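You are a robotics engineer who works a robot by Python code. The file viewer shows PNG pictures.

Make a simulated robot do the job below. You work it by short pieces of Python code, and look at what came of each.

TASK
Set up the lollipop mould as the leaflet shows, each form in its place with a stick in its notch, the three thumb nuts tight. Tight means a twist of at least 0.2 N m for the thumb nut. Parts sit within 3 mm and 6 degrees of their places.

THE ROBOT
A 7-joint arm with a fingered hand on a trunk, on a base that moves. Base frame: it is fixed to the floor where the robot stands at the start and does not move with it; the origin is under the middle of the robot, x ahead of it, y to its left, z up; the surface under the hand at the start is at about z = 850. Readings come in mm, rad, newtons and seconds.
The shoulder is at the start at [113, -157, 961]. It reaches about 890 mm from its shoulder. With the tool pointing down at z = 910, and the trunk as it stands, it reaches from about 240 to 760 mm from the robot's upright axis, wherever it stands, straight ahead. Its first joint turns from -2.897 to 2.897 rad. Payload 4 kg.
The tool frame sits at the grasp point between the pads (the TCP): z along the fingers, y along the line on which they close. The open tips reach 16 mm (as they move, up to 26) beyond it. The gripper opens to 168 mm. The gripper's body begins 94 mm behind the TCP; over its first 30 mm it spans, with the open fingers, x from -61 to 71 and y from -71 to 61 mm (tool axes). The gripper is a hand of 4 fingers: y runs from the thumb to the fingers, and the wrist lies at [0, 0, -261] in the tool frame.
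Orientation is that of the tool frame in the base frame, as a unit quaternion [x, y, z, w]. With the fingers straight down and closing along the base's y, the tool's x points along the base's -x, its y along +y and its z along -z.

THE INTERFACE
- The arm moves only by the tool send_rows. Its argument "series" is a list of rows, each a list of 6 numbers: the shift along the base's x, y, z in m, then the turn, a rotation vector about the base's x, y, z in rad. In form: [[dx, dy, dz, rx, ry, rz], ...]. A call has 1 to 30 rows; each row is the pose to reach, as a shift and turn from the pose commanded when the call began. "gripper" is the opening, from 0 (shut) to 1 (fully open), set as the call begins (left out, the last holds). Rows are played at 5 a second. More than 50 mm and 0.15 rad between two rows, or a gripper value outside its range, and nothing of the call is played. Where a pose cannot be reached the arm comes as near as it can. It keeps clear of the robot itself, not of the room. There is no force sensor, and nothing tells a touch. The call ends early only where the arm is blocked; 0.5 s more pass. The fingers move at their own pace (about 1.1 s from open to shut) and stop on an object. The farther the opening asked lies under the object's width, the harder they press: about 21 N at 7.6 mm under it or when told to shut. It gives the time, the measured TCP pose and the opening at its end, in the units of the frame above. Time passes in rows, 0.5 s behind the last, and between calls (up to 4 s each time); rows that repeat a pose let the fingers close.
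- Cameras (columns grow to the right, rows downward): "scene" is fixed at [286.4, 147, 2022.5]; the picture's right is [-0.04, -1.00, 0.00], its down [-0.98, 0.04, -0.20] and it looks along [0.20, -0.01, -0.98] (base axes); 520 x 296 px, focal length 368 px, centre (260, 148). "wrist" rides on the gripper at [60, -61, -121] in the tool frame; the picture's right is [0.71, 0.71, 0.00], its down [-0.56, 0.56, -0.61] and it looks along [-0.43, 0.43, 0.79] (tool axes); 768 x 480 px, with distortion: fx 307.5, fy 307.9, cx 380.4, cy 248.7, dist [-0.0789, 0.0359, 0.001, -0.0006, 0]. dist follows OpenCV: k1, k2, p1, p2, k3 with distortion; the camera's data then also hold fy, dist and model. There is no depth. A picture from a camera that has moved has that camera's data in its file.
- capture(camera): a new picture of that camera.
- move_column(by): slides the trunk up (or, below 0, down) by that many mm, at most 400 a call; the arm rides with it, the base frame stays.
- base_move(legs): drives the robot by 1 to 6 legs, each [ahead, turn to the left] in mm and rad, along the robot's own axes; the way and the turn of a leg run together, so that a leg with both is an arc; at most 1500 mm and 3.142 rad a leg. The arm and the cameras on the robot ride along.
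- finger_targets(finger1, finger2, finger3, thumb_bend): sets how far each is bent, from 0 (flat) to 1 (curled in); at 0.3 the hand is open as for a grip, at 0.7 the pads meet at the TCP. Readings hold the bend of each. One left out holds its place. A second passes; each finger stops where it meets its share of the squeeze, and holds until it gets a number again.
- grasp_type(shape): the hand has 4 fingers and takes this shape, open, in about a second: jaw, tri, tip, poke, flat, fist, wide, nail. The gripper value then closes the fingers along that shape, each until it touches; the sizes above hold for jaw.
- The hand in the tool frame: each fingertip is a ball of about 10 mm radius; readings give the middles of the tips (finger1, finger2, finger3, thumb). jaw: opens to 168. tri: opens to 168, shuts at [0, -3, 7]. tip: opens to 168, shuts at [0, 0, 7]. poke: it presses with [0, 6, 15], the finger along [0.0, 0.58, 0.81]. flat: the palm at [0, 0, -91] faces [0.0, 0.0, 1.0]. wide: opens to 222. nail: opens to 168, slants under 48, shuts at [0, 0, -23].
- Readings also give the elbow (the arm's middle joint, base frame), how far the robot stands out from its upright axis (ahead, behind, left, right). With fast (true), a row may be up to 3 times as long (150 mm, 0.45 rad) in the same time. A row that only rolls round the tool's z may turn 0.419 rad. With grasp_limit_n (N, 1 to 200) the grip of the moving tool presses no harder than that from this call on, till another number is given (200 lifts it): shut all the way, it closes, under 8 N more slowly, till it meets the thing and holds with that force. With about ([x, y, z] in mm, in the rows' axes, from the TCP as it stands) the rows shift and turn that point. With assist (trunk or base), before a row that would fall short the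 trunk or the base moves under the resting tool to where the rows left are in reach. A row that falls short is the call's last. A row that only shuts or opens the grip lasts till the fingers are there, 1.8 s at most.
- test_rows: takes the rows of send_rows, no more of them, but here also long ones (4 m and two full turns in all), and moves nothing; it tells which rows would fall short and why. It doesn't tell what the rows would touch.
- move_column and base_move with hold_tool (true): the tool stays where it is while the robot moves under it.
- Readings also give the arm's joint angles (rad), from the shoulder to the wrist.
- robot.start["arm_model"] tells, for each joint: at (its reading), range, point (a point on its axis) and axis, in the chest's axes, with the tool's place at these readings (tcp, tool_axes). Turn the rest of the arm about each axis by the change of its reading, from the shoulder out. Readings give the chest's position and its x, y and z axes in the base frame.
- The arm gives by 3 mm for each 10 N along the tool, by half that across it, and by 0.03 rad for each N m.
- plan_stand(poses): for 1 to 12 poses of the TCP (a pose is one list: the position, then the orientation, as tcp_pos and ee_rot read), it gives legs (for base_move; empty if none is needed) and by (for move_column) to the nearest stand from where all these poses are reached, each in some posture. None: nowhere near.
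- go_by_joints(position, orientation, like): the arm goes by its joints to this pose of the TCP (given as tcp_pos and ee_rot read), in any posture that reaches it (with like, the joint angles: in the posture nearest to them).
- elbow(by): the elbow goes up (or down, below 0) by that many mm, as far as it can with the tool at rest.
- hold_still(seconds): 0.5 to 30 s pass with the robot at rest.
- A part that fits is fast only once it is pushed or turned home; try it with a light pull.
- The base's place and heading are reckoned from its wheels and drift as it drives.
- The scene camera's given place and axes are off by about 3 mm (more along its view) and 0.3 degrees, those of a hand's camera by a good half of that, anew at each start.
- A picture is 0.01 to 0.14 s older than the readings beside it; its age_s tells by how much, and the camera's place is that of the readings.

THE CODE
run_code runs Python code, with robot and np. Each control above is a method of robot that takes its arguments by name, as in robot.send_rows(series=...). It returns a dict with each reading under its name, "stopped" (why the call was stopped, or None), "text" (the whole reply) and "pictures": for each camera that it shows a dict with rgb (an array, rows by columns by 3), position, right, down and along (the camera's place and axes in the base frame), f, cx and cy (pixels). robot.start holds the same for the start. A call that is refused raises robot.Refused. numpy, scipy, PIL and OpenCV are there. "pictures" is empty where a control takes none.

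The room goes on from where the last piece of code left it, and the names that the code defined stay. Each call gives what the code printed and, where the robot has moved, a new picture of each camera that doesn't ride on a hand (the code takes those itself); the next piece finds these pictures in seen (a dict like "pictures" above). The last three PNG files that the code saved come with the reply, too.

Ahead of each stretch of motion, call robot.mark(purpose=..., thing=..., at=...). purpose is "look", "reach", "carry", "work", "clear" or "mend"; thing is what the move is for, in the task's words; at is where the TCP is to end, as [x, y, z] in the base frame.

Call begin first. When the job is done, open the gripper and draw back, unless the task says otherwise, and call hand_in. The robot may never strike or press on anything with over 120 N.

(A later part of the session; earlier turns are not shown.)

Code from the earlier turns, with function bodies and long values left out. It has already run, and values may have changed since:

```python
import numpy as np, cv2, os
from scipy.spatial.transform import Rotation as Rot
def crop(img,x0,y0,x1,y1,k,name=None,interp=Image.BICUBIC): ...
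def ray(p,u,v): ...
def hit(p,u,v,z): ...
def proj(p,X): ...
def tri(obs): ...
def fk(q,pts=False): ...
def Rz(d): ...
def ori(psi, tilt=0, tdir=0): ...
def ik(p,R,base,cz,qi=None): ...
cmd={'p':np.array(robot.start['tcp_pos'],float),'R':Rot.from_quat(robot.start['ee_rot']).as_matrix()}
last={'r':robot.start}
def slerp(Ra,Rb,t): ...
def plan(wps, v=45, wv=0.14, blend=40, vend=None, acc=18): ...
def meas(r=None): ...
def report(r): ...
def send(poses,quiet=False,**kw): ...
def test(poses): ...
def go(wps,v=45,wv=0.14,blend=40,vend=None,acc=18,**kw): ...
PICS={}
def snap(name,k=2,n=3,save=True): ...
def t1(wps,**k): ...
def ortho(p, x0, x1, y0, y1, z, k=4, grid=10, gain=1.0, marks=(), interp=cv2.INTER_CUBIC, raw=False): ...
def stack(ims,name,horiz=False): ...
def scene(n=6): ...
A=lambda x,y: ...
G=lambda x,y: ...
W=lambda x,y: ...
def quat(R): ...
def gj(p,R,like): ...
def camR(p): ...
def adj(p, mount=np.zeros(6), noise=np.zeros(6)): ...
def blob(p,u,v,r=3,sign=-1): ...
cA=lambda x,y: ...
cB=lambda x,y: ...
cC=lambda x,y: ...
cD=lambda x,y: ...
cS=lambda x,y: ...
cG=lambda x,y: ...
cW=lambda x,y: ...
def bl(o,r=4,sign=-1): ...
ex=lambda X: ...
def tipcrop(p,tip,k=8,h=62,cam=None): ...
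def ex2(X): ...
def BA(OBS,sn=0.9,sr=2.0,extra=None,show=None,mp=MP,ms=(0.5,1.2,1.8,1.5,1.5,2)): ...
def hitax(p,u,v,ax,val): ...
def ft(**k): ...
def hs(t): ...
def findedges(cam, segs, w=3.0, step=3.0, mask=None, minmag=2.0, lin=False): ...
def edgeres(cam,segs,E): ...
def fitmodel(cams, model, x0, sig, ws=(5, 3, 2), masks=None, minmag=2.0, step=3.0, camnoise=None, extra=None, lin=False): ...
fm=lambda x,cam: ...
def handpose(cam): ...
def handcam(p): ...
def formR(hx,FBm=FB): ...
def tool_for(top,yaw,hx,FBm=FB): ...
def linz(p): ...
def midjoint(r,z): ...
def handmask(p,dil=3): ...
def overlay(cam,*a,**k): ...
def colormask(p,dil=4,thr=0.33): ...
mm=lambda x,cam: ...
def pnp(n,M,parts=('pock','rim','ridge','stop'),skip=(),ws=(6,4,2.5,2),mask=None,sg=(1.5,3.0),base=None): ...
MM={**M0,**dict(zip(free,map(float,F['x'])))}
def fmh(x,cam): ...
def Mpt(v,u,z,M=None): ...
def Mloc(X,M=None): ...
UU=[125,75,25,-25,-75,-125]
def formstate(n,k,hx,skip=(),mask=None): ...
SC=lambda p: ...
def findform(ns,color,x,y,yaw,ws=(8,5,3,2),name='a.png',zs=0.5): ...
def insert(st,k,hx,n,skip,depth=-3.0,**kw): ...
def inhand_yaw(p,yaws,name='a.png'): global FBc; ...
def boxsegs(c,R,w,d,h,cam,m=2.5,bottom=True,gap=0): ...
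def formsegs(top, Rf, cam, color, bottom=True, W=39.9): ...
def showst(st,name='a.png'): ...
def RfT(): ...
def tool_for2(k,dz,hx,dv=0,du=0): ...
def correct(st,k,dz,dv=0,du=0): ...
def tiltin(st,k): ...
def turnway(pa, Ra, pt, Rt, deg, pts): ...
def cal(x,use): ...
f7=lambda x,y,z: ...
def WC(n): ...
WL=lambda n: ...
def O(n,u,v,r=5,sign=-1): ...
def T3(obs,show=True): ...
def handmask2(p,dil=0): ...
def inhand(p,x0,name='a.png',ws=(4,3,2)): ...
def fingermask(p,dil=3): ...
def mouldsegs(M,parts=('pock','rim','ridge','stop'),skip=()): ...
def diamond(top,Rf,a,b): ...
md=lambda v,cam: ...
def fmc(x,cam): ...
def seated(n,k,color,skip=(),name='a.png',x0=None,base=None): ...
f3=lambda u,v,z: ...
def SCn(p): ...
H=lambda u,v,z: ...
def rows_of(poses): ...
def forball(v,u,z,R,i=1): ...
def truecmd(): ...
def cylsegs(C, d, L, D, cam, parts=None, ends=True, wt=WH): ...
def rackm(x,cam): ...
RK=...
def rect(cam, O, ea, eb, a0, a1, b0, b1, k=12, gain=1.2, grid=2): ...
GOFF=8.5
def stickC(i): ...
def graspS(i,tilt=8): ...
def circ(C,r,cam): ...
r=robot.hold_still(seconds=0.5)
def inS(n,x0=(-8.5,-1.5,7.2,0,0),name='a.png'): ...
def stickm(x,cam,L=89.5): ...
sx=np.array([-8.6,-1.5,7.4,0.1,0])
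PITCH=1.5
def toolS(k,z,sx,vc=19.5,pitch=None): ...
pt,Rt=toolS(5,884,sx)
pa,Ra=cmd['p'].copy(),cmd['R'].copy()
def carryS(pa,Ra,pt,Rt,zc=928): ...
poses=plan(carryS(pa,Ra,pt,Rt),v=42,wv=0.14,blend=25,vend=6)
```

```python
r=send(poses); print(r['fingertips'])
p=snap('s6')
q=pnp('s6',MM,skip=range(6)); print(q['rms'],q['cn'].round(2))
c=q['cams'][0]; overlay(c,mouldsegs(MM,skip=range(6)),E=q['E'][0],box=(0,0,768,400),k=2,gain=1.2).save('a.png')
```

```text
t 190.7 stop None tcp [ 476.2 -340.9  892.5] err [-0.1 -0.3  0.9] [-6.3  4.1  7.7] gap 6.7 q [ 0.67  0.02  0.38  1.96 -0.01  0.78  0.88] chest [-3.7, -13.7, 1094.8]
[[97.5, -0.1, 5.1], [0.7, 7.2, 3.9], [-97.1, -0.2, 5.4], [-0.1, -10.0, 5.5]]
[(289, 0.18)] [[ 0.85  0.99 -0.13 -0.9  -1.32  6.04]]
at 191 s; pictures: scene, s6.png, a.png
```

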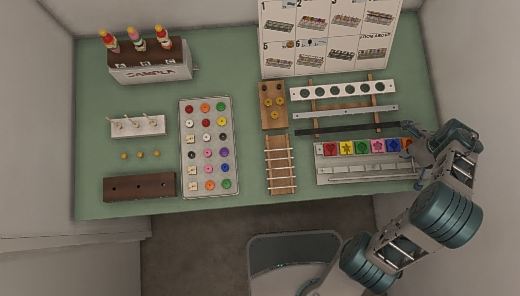

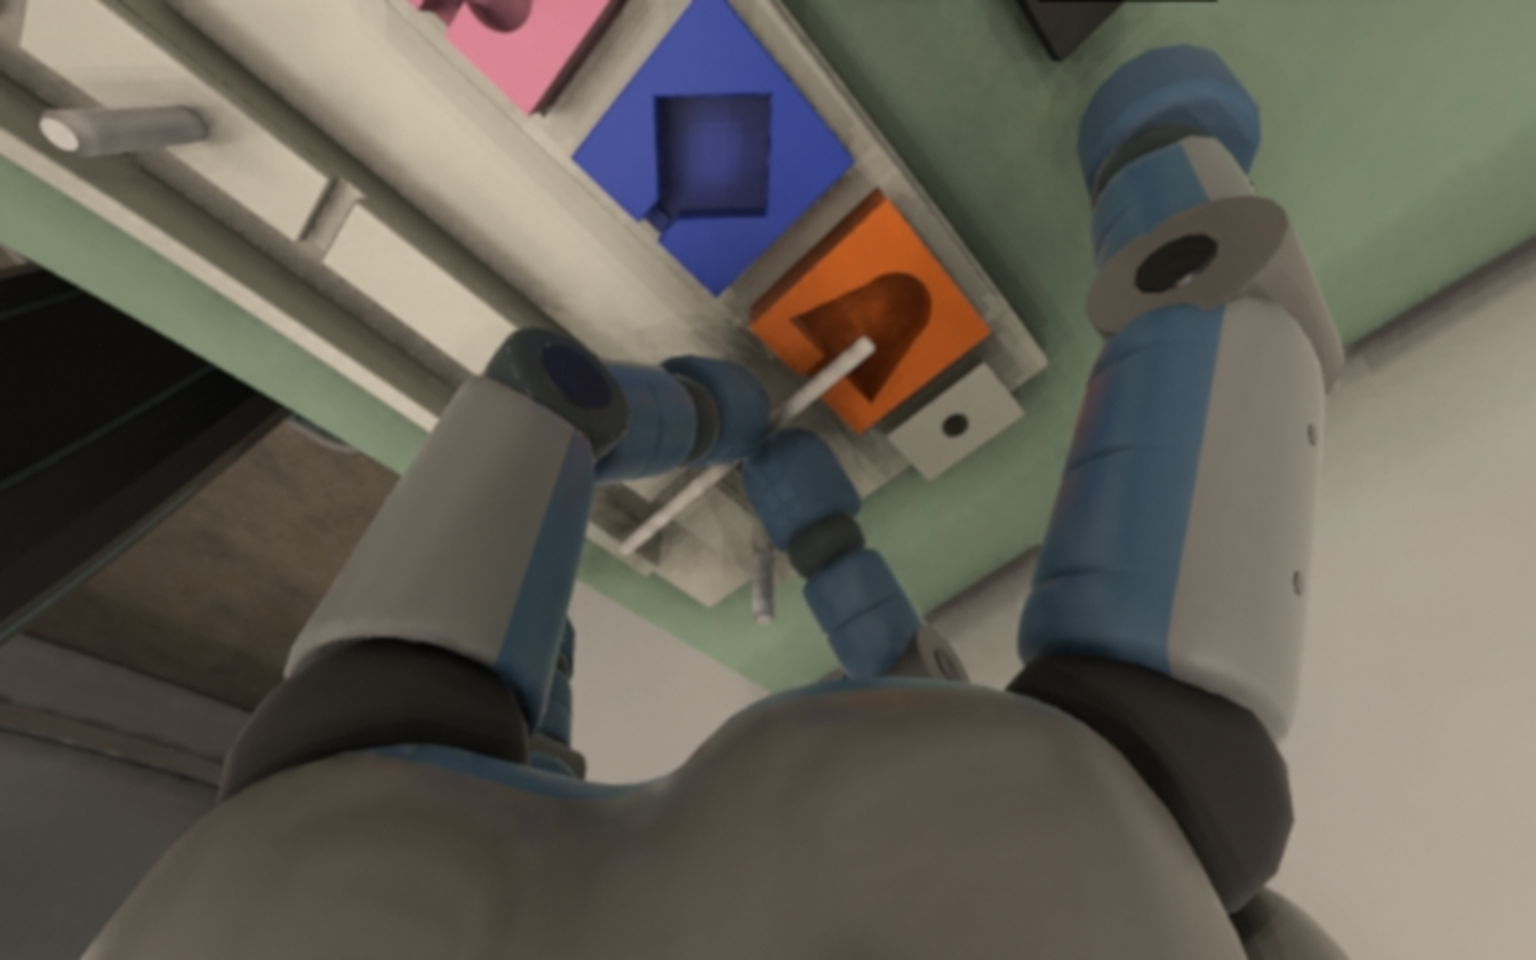

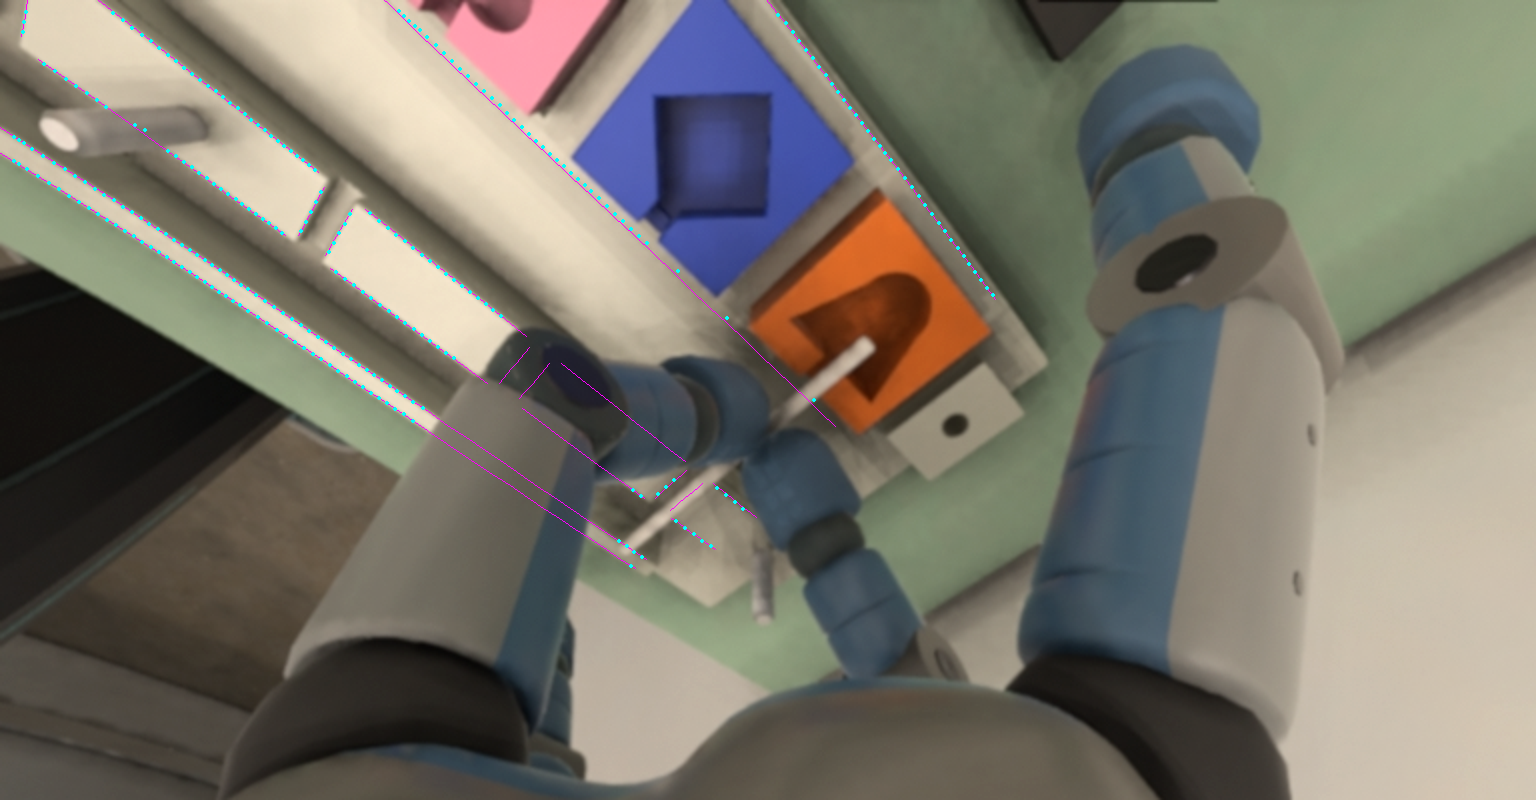

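```python
def inS(n,x0=(-8.6,-1.5,7.4,0,0),name=None):
    p=PICS[n]; c=linz(handcam(p))
    f=fitmodel([c],stickm,x0,[3,3,0.5,5,0.6],ws=(3,2,2),masks=[fingermask(p,3)],step=2)
    print(n,'stick in hand',f['x'].round(2),f['rms'])
    if name: overlay(c,stickm(f['x'],c),E=f['E'][0],box=(290,150,460,310),k=6,gain=1.3).save(name)
    return f['x']
def stateS(n,k,sx):
    q=pnp(n,MM,skip=range(6)); tp,tR=handpose(q['cams'][0]); d=np.array([1,np.tan(np.radians(sx[3])),np.tan(np.radians(sx[4]))]); d/=np.linalg.norm(d)
    C=tp+tR@sx[:3]; D=tR@d; L=Mloc(C); Dl=Rz(-MM['yaw'])@D
    at=lambda v:L+Dl*(v-L[0])/Dl[0]-[0,UU[k],0]
    print(n,q['rms'],'hand-cmd',(tp-PICS[n]['cmd'][0]).round(2),(1000*Rot.from_matrix(tR@PICS[n]['cmd'][1].T).as_rotvec()).round(1),'| ends v',(L[0]-45).round(2),(L[0]+45).round(2),'at ridge',at(0).round(2),'at notch',at(50).round(2))
    return dict(C=C,L=L,Dl=Dl,tp=tp,tR=tR,q=q)
sx=inS('s6',name='a.png'); ss=stateS('s6',5,sx)
```

```text
s6 stick in hand [-8.29 -1.59  7.82  0.11 -0.31] [(106, 0.12)]
s6 [(289, 0.18)] hand-cmd [1.34 0.43 0.16] [-5.   1.4 11. ] | ends v -23.86 66.14 at ridge [0.0000e+00 1.4000e-01 8.8312e+02] at notch [5.0000e+01 6.9000e-01 8.8462e+02]
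at 191 s; pictures: a.png
```

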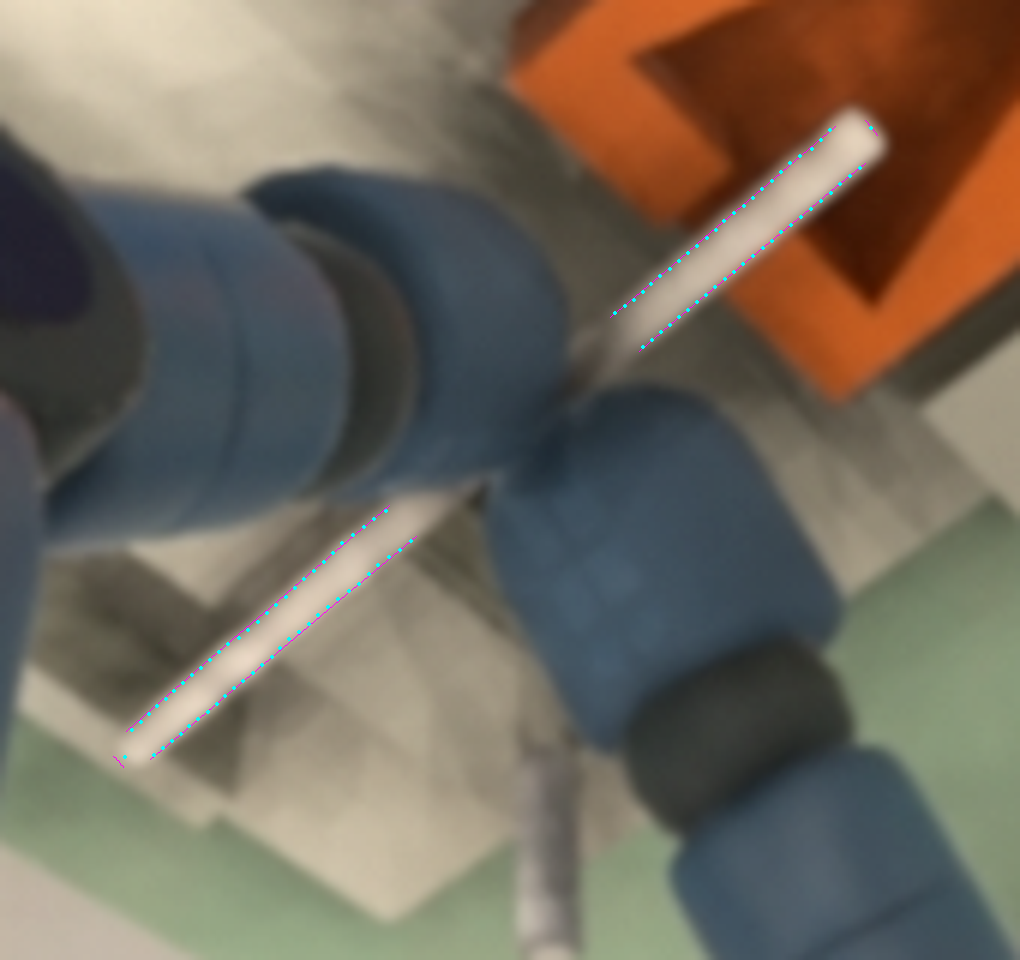

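```python
def lowerS(ss,k,z=874.5,vc=19.7):
    dyaw=-np.degrees(np.arctan2(ss['Dl'][1],ss['Dl'][0])); dR=Rz(dyaw)
    tpn=Mpt(vc,UU[k],z)-dR@(ss['C']-ss['tp']); pn=cmd['p']+(tpn-ss['tp']); Rn=dR@cmd['R']; dz=cmd['p'][2]-pn[2]
    return [(pn+[0,0,dz*f_],Rn) for f_ in (0.8,0.5,0.22,0.0)]
r=send(lowerS(ss,5)); print(r['fingertips'])
p=snap('s7',save=False); sx=inS('s7',name='a.png'); ss=stateS('s7',5,sx)
```

```text
t 191.8 stop None tcp [ 474.5 -340.9  883. ] err [-0.4  0.2  0.6] [-2.1  0.2  4.7] gap 7.2 q [ 0.67  0.03  0.4   1.96 -0.02  0.76  0.89] chest [-3.8, -13.6, 1094.9]
[[97.5, -0.1, 5.1], [0.7, 7.2, 3.9], [-97.1, -0.2, 5.4], [-0.1, -10.0, 5.5]]
s7 stick in hand [-8.47 -1.38  7.69 -0.56  0.07] [(96, 0.35)]
s7 [(305, 0.16)] hand-cmd [1.4  0.54 0.45] [-1.2  0.5  8.9] | ends v -25.4 64.6 at ridge [ 0.0000e+00 -2.4000e-01  8.7443e+02] at notch [5.0000e+01 2.2000e-01 8.7566e+02]
at 192 s; pictures: scene, a.png
```

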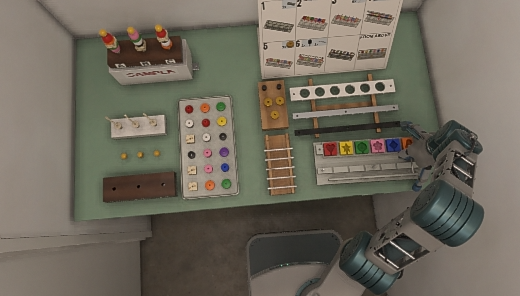

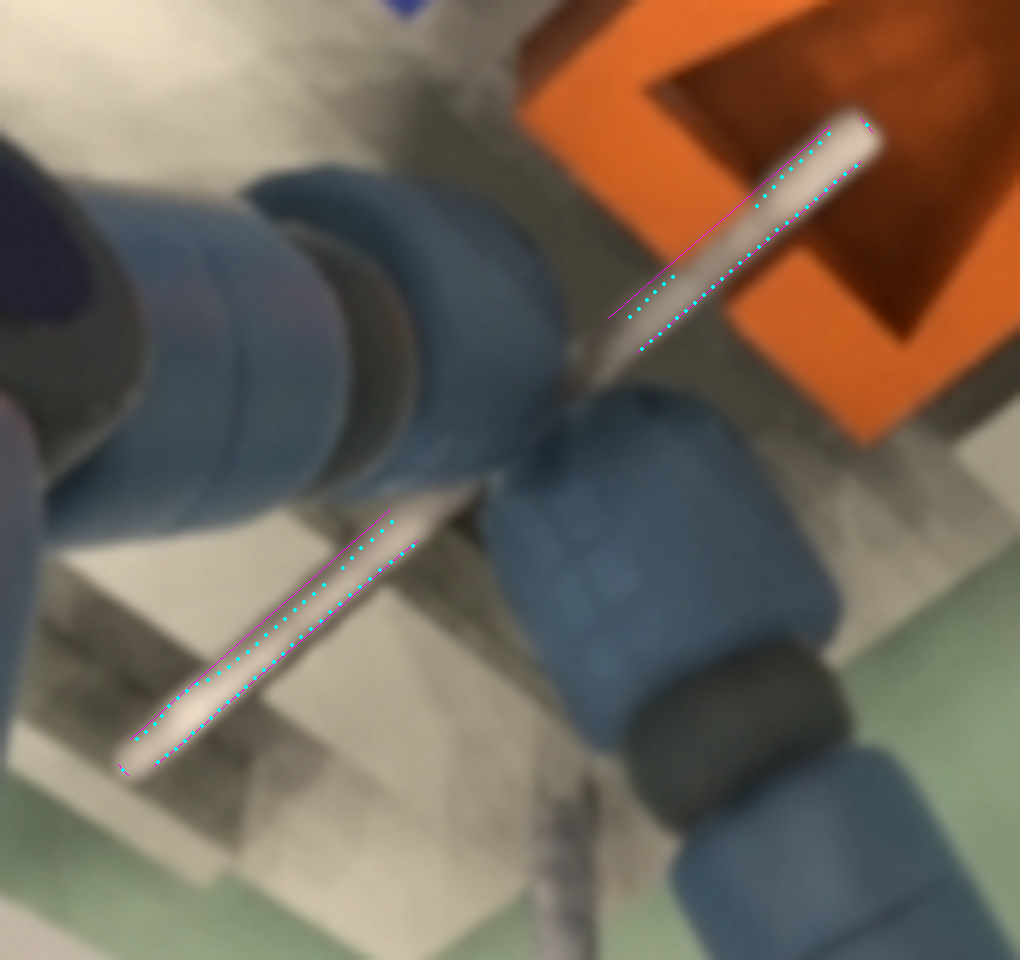

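```python
robot.mark(purpose='clear',thing='stick',at=[float(x) for x in cmd['p']+[0,0,45]])
r=send([(cmd['p'].copy(),cmd['R'])],gripper=0.09); print(r['fingertips'],r['bend'])
p=snap('s8',save=False)
crop(p['rgb'],270,130,480,320,5,'a.png')
```

```text
t 193.1 stop None tcp [ 475.2 -341.3  881. ] err [ 0.3 -0.2 -1.4] [-2.1  0.2  4.7] gap 15.3 q [ 0.67  0.03  0.4   1.96 -0.02  0.75  0.89] chest [-3.7, -13.7, 1094.8]
[[120.4, 0.1, -9.0], [0.2, 16.4, 6.4], [-118.9, -0.5, -7.3], [0.7, -16.5, 5.9]] [0.08, 0.67, 0.1, 0.66]
at 193 s; pictures: scene, a.png
```

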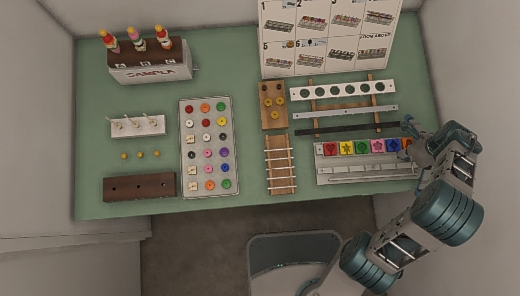

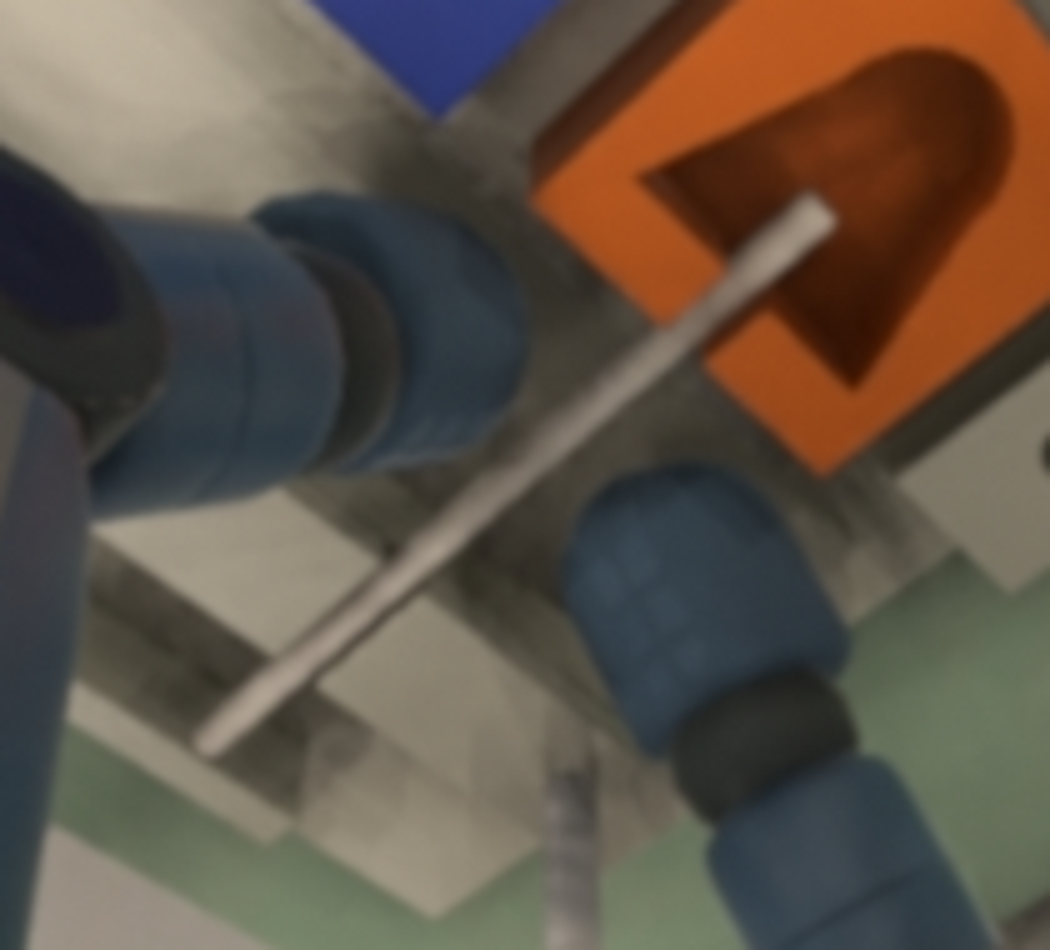

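```python
def checkS(n,ks,name='a.png',q=None):
    q=q or pnp(n,MM,skip=range(6)); c=q['cams'][0]; S=[]; 
    for k in ks:
        def md(x,cam): 
            d=Rz(MM['yaw'])@np.array([1,x[3]/57.3,x[4]/57.3])
            return cylsegs(Mpt(x[0],UU[k]+x[1],x[2]),d,89.5,3.5,cam,parts=[(-43,-31),(-8,24),(38,43)])
        f=fitmodel([c],md,[19.7,0,873.8,0,0],[3,0.4,3,0.4,2],ws=(4,3,2),masks=[handmask(PICS[n],1)],step=2)
        print(n,k,'v,u,z,yaw,pitch',f['x'].round(2).tolist(),f['sd'].round(2).tolist(),f['rms']); S+=md(f['x'],c)
    if name: overlay(c,S+mouldsegs(MM,('stop',))[:0],k=5,gain=1.3).save(name)
checkS('s8',[5])
```

```text
s8 5 v,u,z,yaw,pitch [17.81, -0.15, 871.17, -0.13, -0.86] [0.27, 0.29, 0.65, 0.29, 0.65] [(87, 0.29)]
at 193 s; pictures: a.png
```

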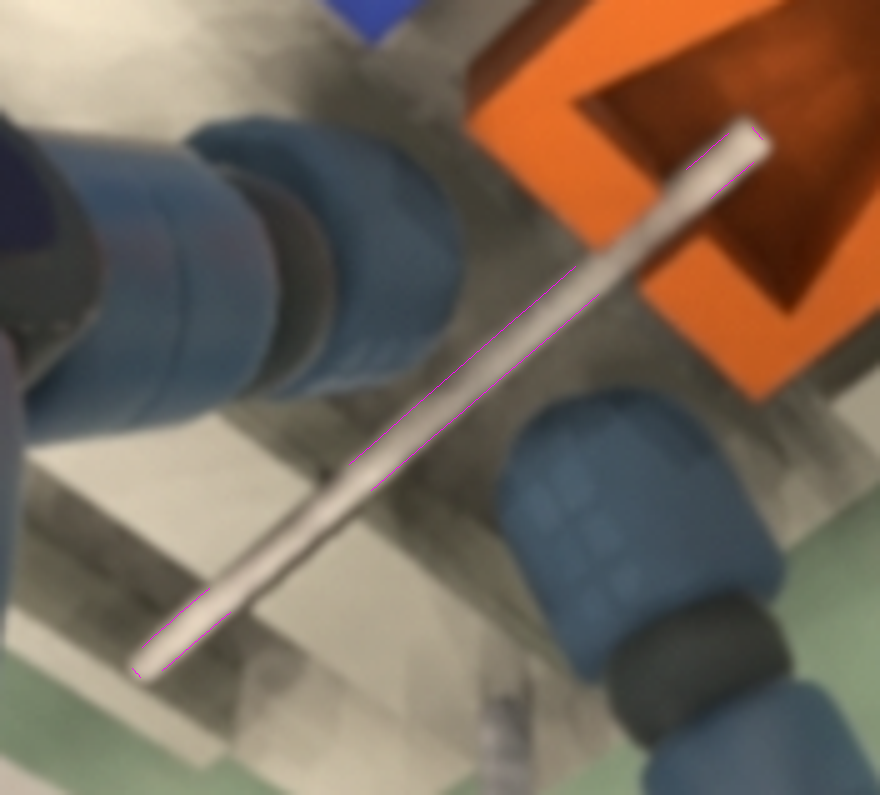

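```python
def graspS(i,tilt=8):
    R_=ori(-90+RK[3],tilt,180+RK[3]); g=stickC(i)+GOFF*Rz(RK[3])[:,1]
    return g-R_@[0,-0.5,7.6],R_
def toStick(i):
    pg,Rg=graspS(i); pa,Ra=cmd['p'].copy(),cmd['R'].copy(); zc=924
    robot.mark(purpose='reach',thing='stick',at=[float(x) for x in pg])
    w=[(pa+[0,0,20],Ra),(np.r_[pa[:2]+0.12*(pg-pa)[:2],zc],slerp(Ra,Rg,0.04)),(np.r_[pa[:2]+0.92*(pg-pa)[:2],zc],slerp(Ra,Rg,0.95)),(pg+[0,0,20],Rg),(pg,Rg)]
    r=go(w,v=42,wv=0.14,blend=22,vend=4); print(r['fingertips'])
def seeStick(n,i):
    p=snap(n,save=False); c=linz(handcam(p))
    f=fitmodel([c],stickm,(-8.5,-1,7.4,0,0),[3,3,0.01,5,0.01],ws=(4,3,2),masks=[fingermask(p,3)],step=2); print(n,'stick in tool',f['x'].round(2),f['rms'])
    overlay(c,stickm(f['x'],c),E=f['E'][0],box=(200,80,480,320),k=3,gain=1.3).save('a.png'); return f['x']
toStick(4); x_=seeStick('s9',4)
```

```text
t 197.6 stop None tcp [520.1  83.9 878.9] err [-0.9 -0.   0.2] [ 5.3 -0.8 -0.9] gap 15.3 q [ 0.16 -0.47  0.4   1.99 -0.07  0.88  0.34] chest [-3.7, -13.6, 1095.0]
[[124.9, 0.9, -12.0], [0.2, 16.4, 6.4], [-124.2, -0.2, -13.5], [0.7, -16.5, 5.9]]
s9 stick in tool [-8.98 -0.88  7.4  -0.11 -0.  ] [(106, 0.14)]
at 198 s; pictures: scene, a.png
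```

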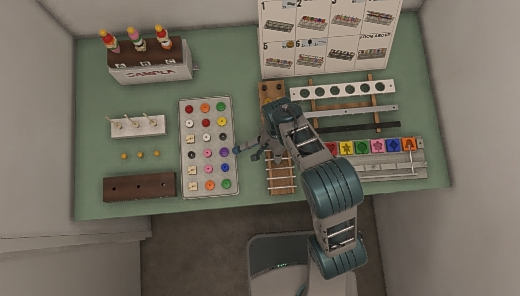

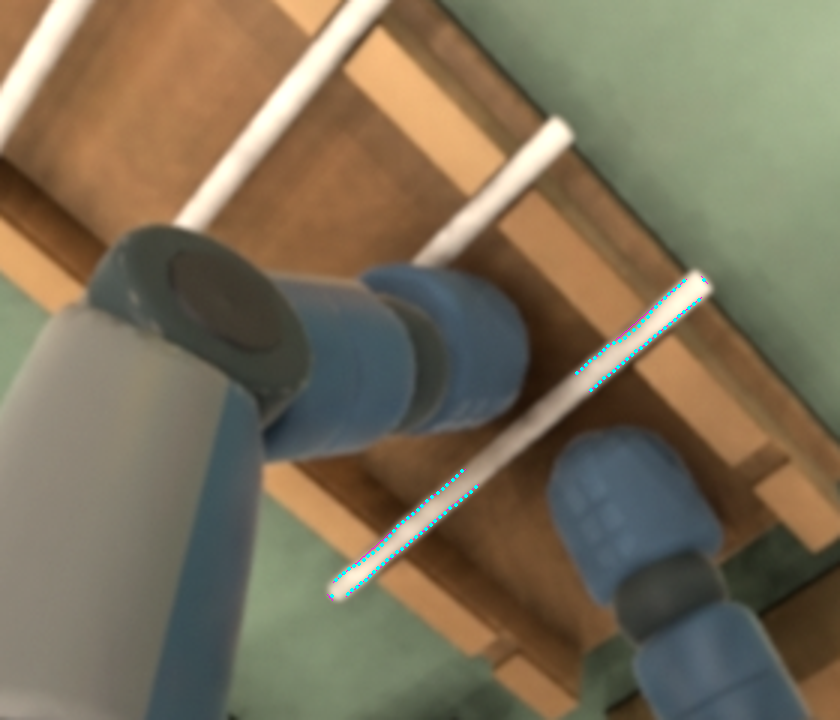

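```python
OFFM=np.array([1.35,0.45,0.3]); YAWM=0.5
def pickS():
    r=send([(cmd['p'].copy(),cmd['R'])],gripper=0.0,grasp_limit_n=6); print(r['fingertips'],r['bend']); return r
def hoverS(k,sx,z=883.5):
    pt,Rt=toolS(k,z,sx,vc=19.9); Rt=Rz(-YAWM)@Rt; pt=Mpt(19.9,UU[k],z)-Rz(YAWM)@Rt@sx[:3]-OFFM
    robot.mark(purpose='carry',thing='stick',at=[float(x) for x in pt-[0,0,9]])
    pa,Ra=cmd['p'].copy(),cmd['R'].copy(); zc=927
    w=[(pa+[0,0,24],Ra),(np.r_[pa[:2]+0.06*(pt-pa)[:2],zc],slerp(Ra,Rt,0.03)),(np.r_[pa[:2]+0.88*(pt-pa)[:2],zc],slerp(Ra,Rt,0.98)),(pt+[0,0,14],Rt),(pt,Rt)]
    poses=plan(w,v=42,wv=0.14,blend=20,vend=6,acc=6)
    # side fingertips against the studs
    dmin=min(np.hypot(np.linalg.norm((p_+R_@[s*97,0,5])[:2]-Mpt(0,u,0)[:2]),max(0,(p_+R_@[s*97,0,5])[2]-905)) for p_,R_ in poses for s in(1,-1,0.5,-0.5) for u in(158.5,0,-158.5))
    t=test(poses); print(len(poses),t.split('\n')[0],'stud clearance',round(dmin-13,1))
    assert t.startswith('every') and dmin>15
    r=send(poses); print(r['fingertips'])
r=pickS()
T=np.array(r['fingertips']); print(np.linalg.norm(T[1]-T[3]))
x_=seeStick('s10',4)
```

```text
t 199.1 stop None tcp [520.2  84.  878.5] err [-0.8  0.1 -0.2] [ 5.3 -0.8 -0.9] gap 1.8 q [ 0.16 -0.47  0.4   1.99 -0.07  0.88  0.34] chest [-3.6, -13.6, 1095.0]
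[[113.4, -0.8, -4.2], [-0.4, 9.1, 5.9], [-113.3, 0.1, -5.3], [0.6, -9.4, 5.6]] [0.13, 0.7, 0.14, 0.69]
18.529436041067196
s10 stick in tool [-9.28 -0.1   7.4   0.05 -0.  ] [(106, 0.16)]
at 199 s; pictures: scene, a.png
```

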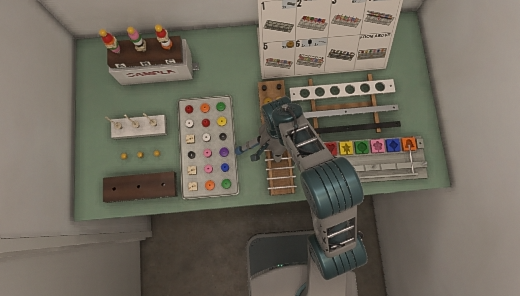

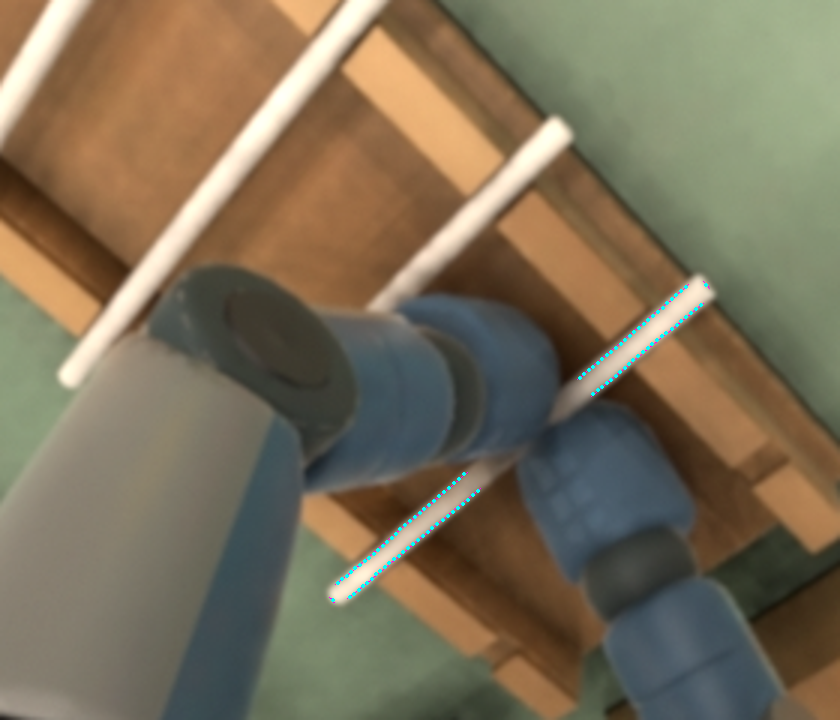

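```python
sx=np.array([-9.1,-0.2,7.6,0.05,0])
hoverS(4,sx)
p=snap('s11',save=False); sx=inS('s11',tuple(sx),name='a.png'); ss=stateS('s11',4,sx)
```

```text
20 every row is in reach stud clearance 6.0
t 203.5 stop None tcp [ 474.8 -290.   889.6] err [-0.3 -0.3 -1.4] [-4.1  4.2  3.3] gap 1.8 q [ 0.58  0.04  0.29  2.1  -0.01  0.73  0.96] chest [-3.6, -13.8, 1095.0]
[[97.6, 0.0, 5.0], [-0.4, 9.1, 5.9], [-98.6, -0.2, 5.6], [0.6, -9.4, 5.6]]
s11 stick in hand [-9.34  0.13  7.71  0.06 -0.05] [(106, 0.12)]
s11 [(336, 0.21)] hand-cmd [-0.33  0.52 -2.79] [-1.7 15.8  4.4] | ends v -27.13 62.87 at ridge [ 0.0000e+00 -1.3000e-01  8.8024e+02] at notch [ 5.0000e+01 -3.5000e-01  8.8079e+02]
at 204 s; pictures: scene, a.png
```

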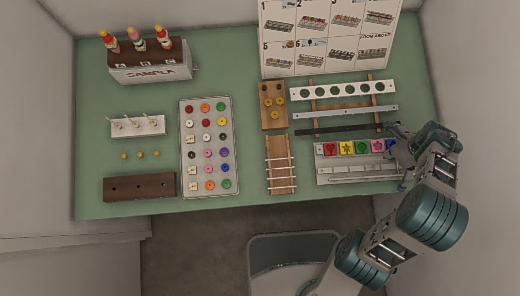

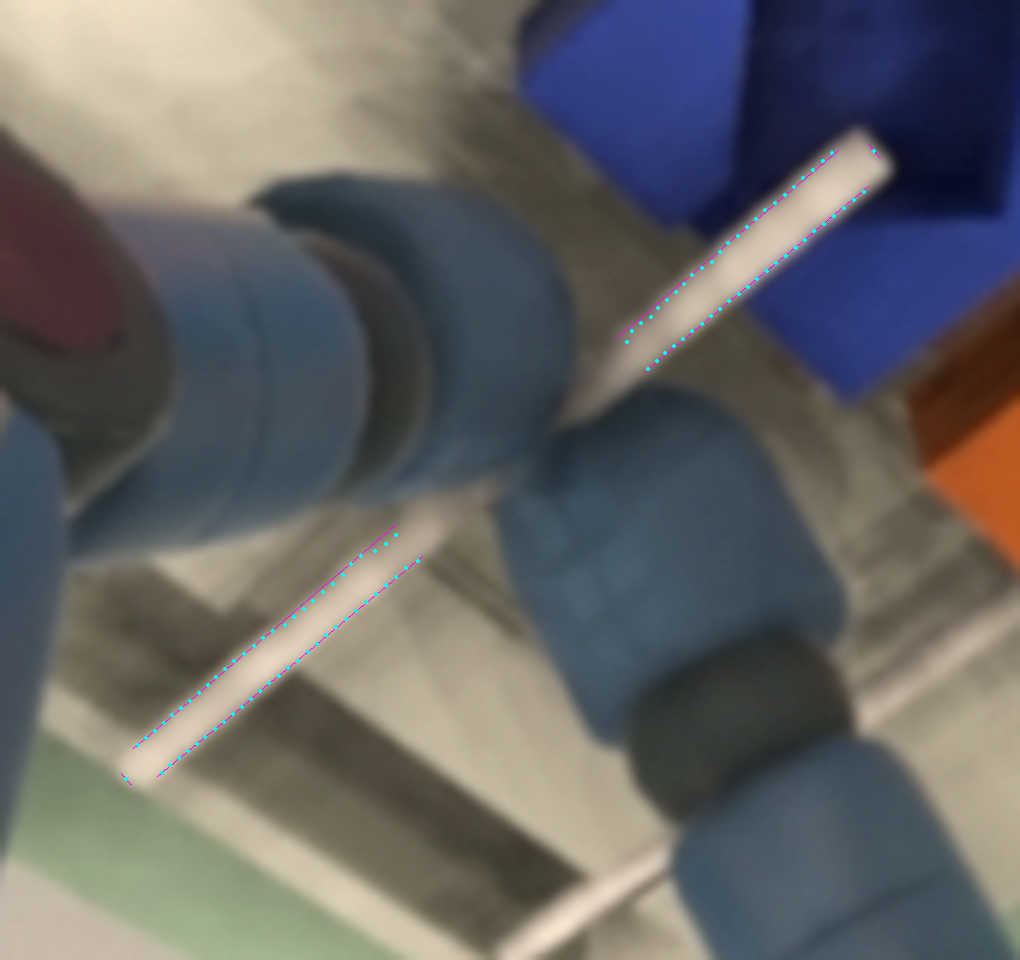

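```python
q=ss['q']; c=q['cams'][0]; overlay(c,mouldsegs(MM,skip=range(6)),E=q['E'][0],box=(0,0,600,400),k=3,gain=1.2).save('a.png')
for parts in (('ridge','stop'),):
    q2=pnp('s11',MM,parts=parts); tp,tR=handpose(q2['cams'][0]); print(q2['rms'],(tp-cmd['p']).round(2),(1000*Rot.from_matrix(tR@cmd['R'].T).as_rotvec()).round(1))
```

```text
[(265, 0.17)] [ 1.37 -0.35  0.4 ] [-5.5  0.6  7.5]
at 204 s; pictures: a.png
```

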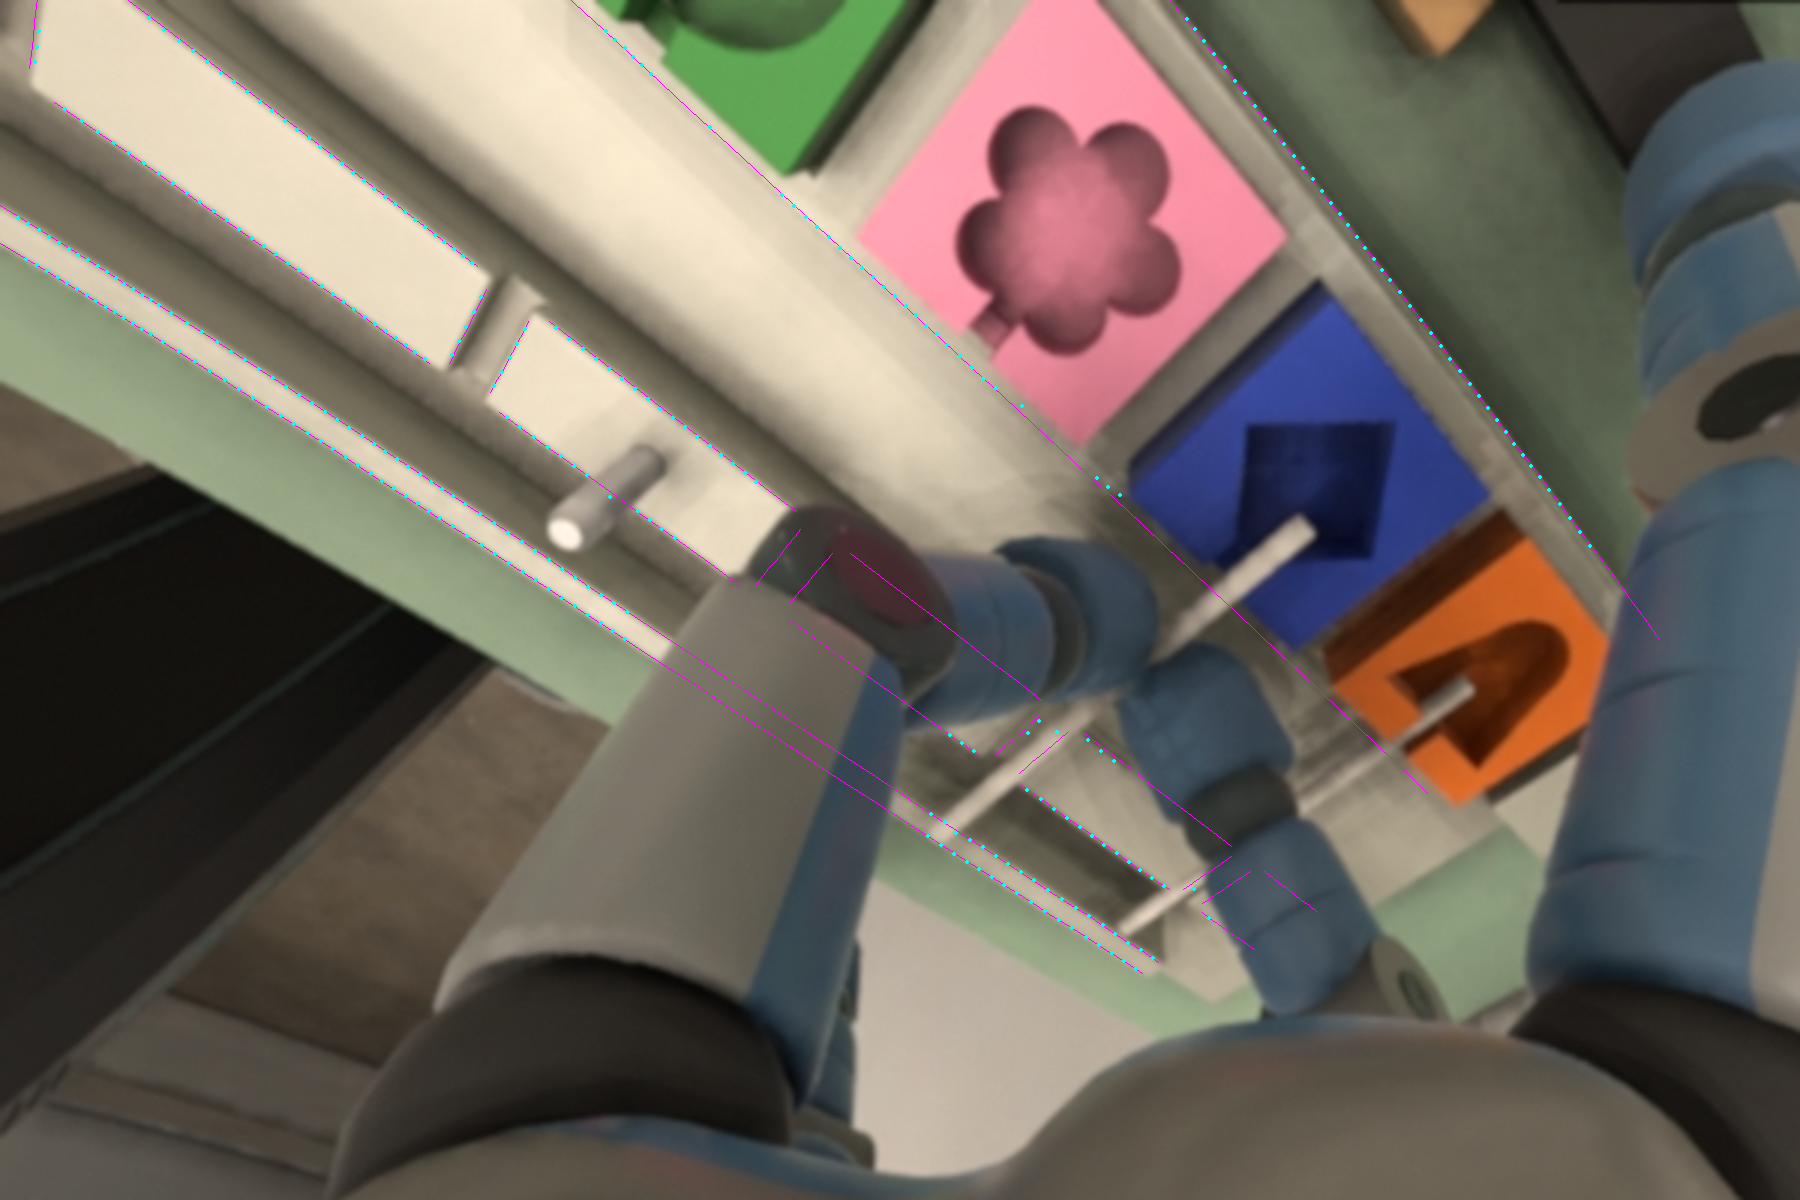

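```python
def pnp2(n,**k): return pnp(n,MM,parts=('ridge','stop'),**k)
def stateS(n,k,sx):
    q=pnp2(n); tp,tR=handpose(q['cams'][0]); d=np.array([1,np.tan(np.radians(sx[3])),np.tan(np.radians(sx[4]))]); d/=np.linalg.norm(d)
    C=tp+tR@sx[:3]; D=tR@d; L=Mloc(C); Dl=Rz(-MM['yaw'])@D
    at=lambda v:(L+Dl*(v-L[0])/Dl[0]-[0,UU[k],0]).round(2).tolist()
    print(n,q['rms'],'hand-cmd',(tp-PICS[n]['cmd'][0]).round(2),(1000*Rot.from_matrix(tR@PICS[n]['cmd'][1].T).as_rotvec()).round(1),'| ends v',(L[0]-45).round(2),(L[0]+45).round(2),'at ridge',at(0),'at notch',at(50))
    return dict(C=C,L=L,Dl=Dl,tp=tp,tR=tR,q=q)
checkS('s8',[5],name=None,q=pnp2('s8')); checkS('s11',[5],name=None,q=pnp2('s11'))
ss=stateS('s11',4,sx)
r=send(lowerS(ss,4,z=874.6,vc=19.8)); print(r['fingertips'])
p=snap('s12',save=False); sx=inS('s12',tuple(sx),name='a.png'); ss=stateS('s12',4,sx)
```

```text
s8 5 v,u,z,yaw,pitch [19.48, -0.54, 874.04, 0.04, 0.18] [0.26, 0.29, 0.65, 0.29, 0.64] [(88, 0.25)]
s11 5 v,u,z,yaw,pitch [20.23, -0.34, 875.93, 0.14, 0.39] [0.29, 0.38, 0.48, 0.37, 0.51] [(52, 0.56)]
s11 [(265, 0.17)] hand-cmd [ 1.37 -0.35  0.4 ] [-5.5  0.6  7.5] | ends v -25.33 64.67 at ridge [0.0, -1.13, 882.97] at notch [50.0, -1.19, 884.29]
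t 204.6 stop None tcp [ 474.7 -288.3  882.3] err [-0.5  0.2  0.2] [-4.1  4.2  2.2] gap 1.8 q [ 0.58  0.04  0.31  2.11 -0.01  0.7   0.96] chest [-3.6, -13.8, 1095.0]
[[97.6, 0.0, 5.0], [-0.4, 9.1, 5.9], [-98.6, -0.2, 5.6], [0.6, -9.4, 5.6]]
s12 stick in hand [-9.2   0.29  7.7  -0.81  0.34] [(82, 0.21)]
s12 [(267, 0.14)] hand-cmd [ 1.4  -0.1   0.11] [-3.5  1.5  4.6] | ends v -25.04 64.96 at ridge [0.0, -0.11, 873.97] at notch [50.0, 0.49, 874.9]
at 205 s; pictures: scene, a.png
```

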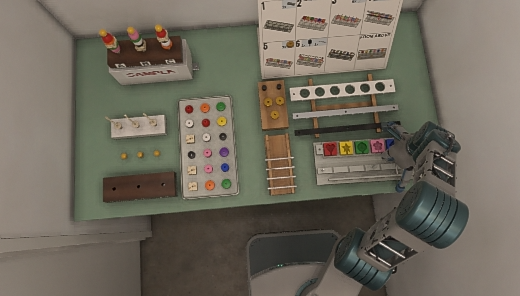

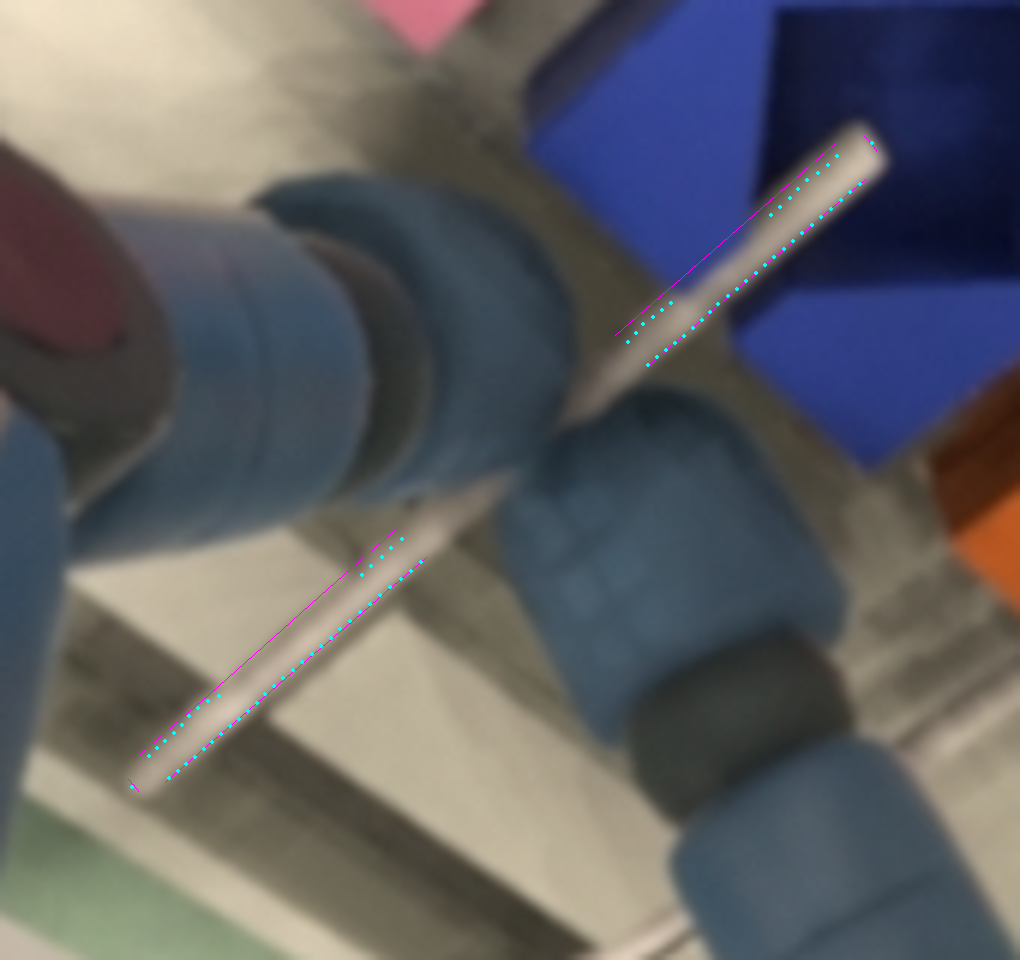

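```python
def dropS(n,k):
    robot.mark(purpose='clear',thing='stick',at=[float(x) for x in cmd['p']+[0,0,40]])
    r=send([(cmd['p'].copy(),cmd['R'])],gripper=0.09); print(r['fingertips'])
    p=snap(n,save=False); checkS(n,[k],name='b.png',q=pnp2(n))
dropS('s13',4)
toStick(3); x_=seeStick('s14',3)
```

```text
t 206.0 stop None tcp [ 474.8 -288.2  882.4] err [-0.4  0.3  0.3] [-6.1  4.2  2.1] gap 15.1 q [ 0.58  0.04  0.31  2.11 -0.01  0.7   0.96] chest [-3.7, -13.7, 1095.0]
[[121.8, -0.1, -10.7], [0.2, 16.7, 7.3], [-121.0, 0.0, -10.3], [0.1, -17.4, 7.2]]
s13 4 v,u,z,yaw,pitch [19.82, -0.48, 873.5, 0.09, -0.78] [0.26, 0.29, 0.63, 0.29, 0.63] [(86, 0.27)]
t 210.3 stop None tcp [490.3  84.3 877.5] err [-0.7  1.4 -1.2] [-2.9 -3.8  2.6] gap 15.2 q [ 0.12 -0.45  0.32  2.13 -0.06  0.82  0.35] chest [-3.6, -13.5, 1094.9]
[[123.9, -0.5, -13.1], [0.2, 16.7, 7.3], [-124.2, -0.3, -12.4], [0.1, -17.4, 7.2]]
s14 stick in tool [-9.81 -0.63  7.4   0.14 -0.  ] [(106, 0.17)]
at 210 s; pictures: scene, b.png, a.png
```

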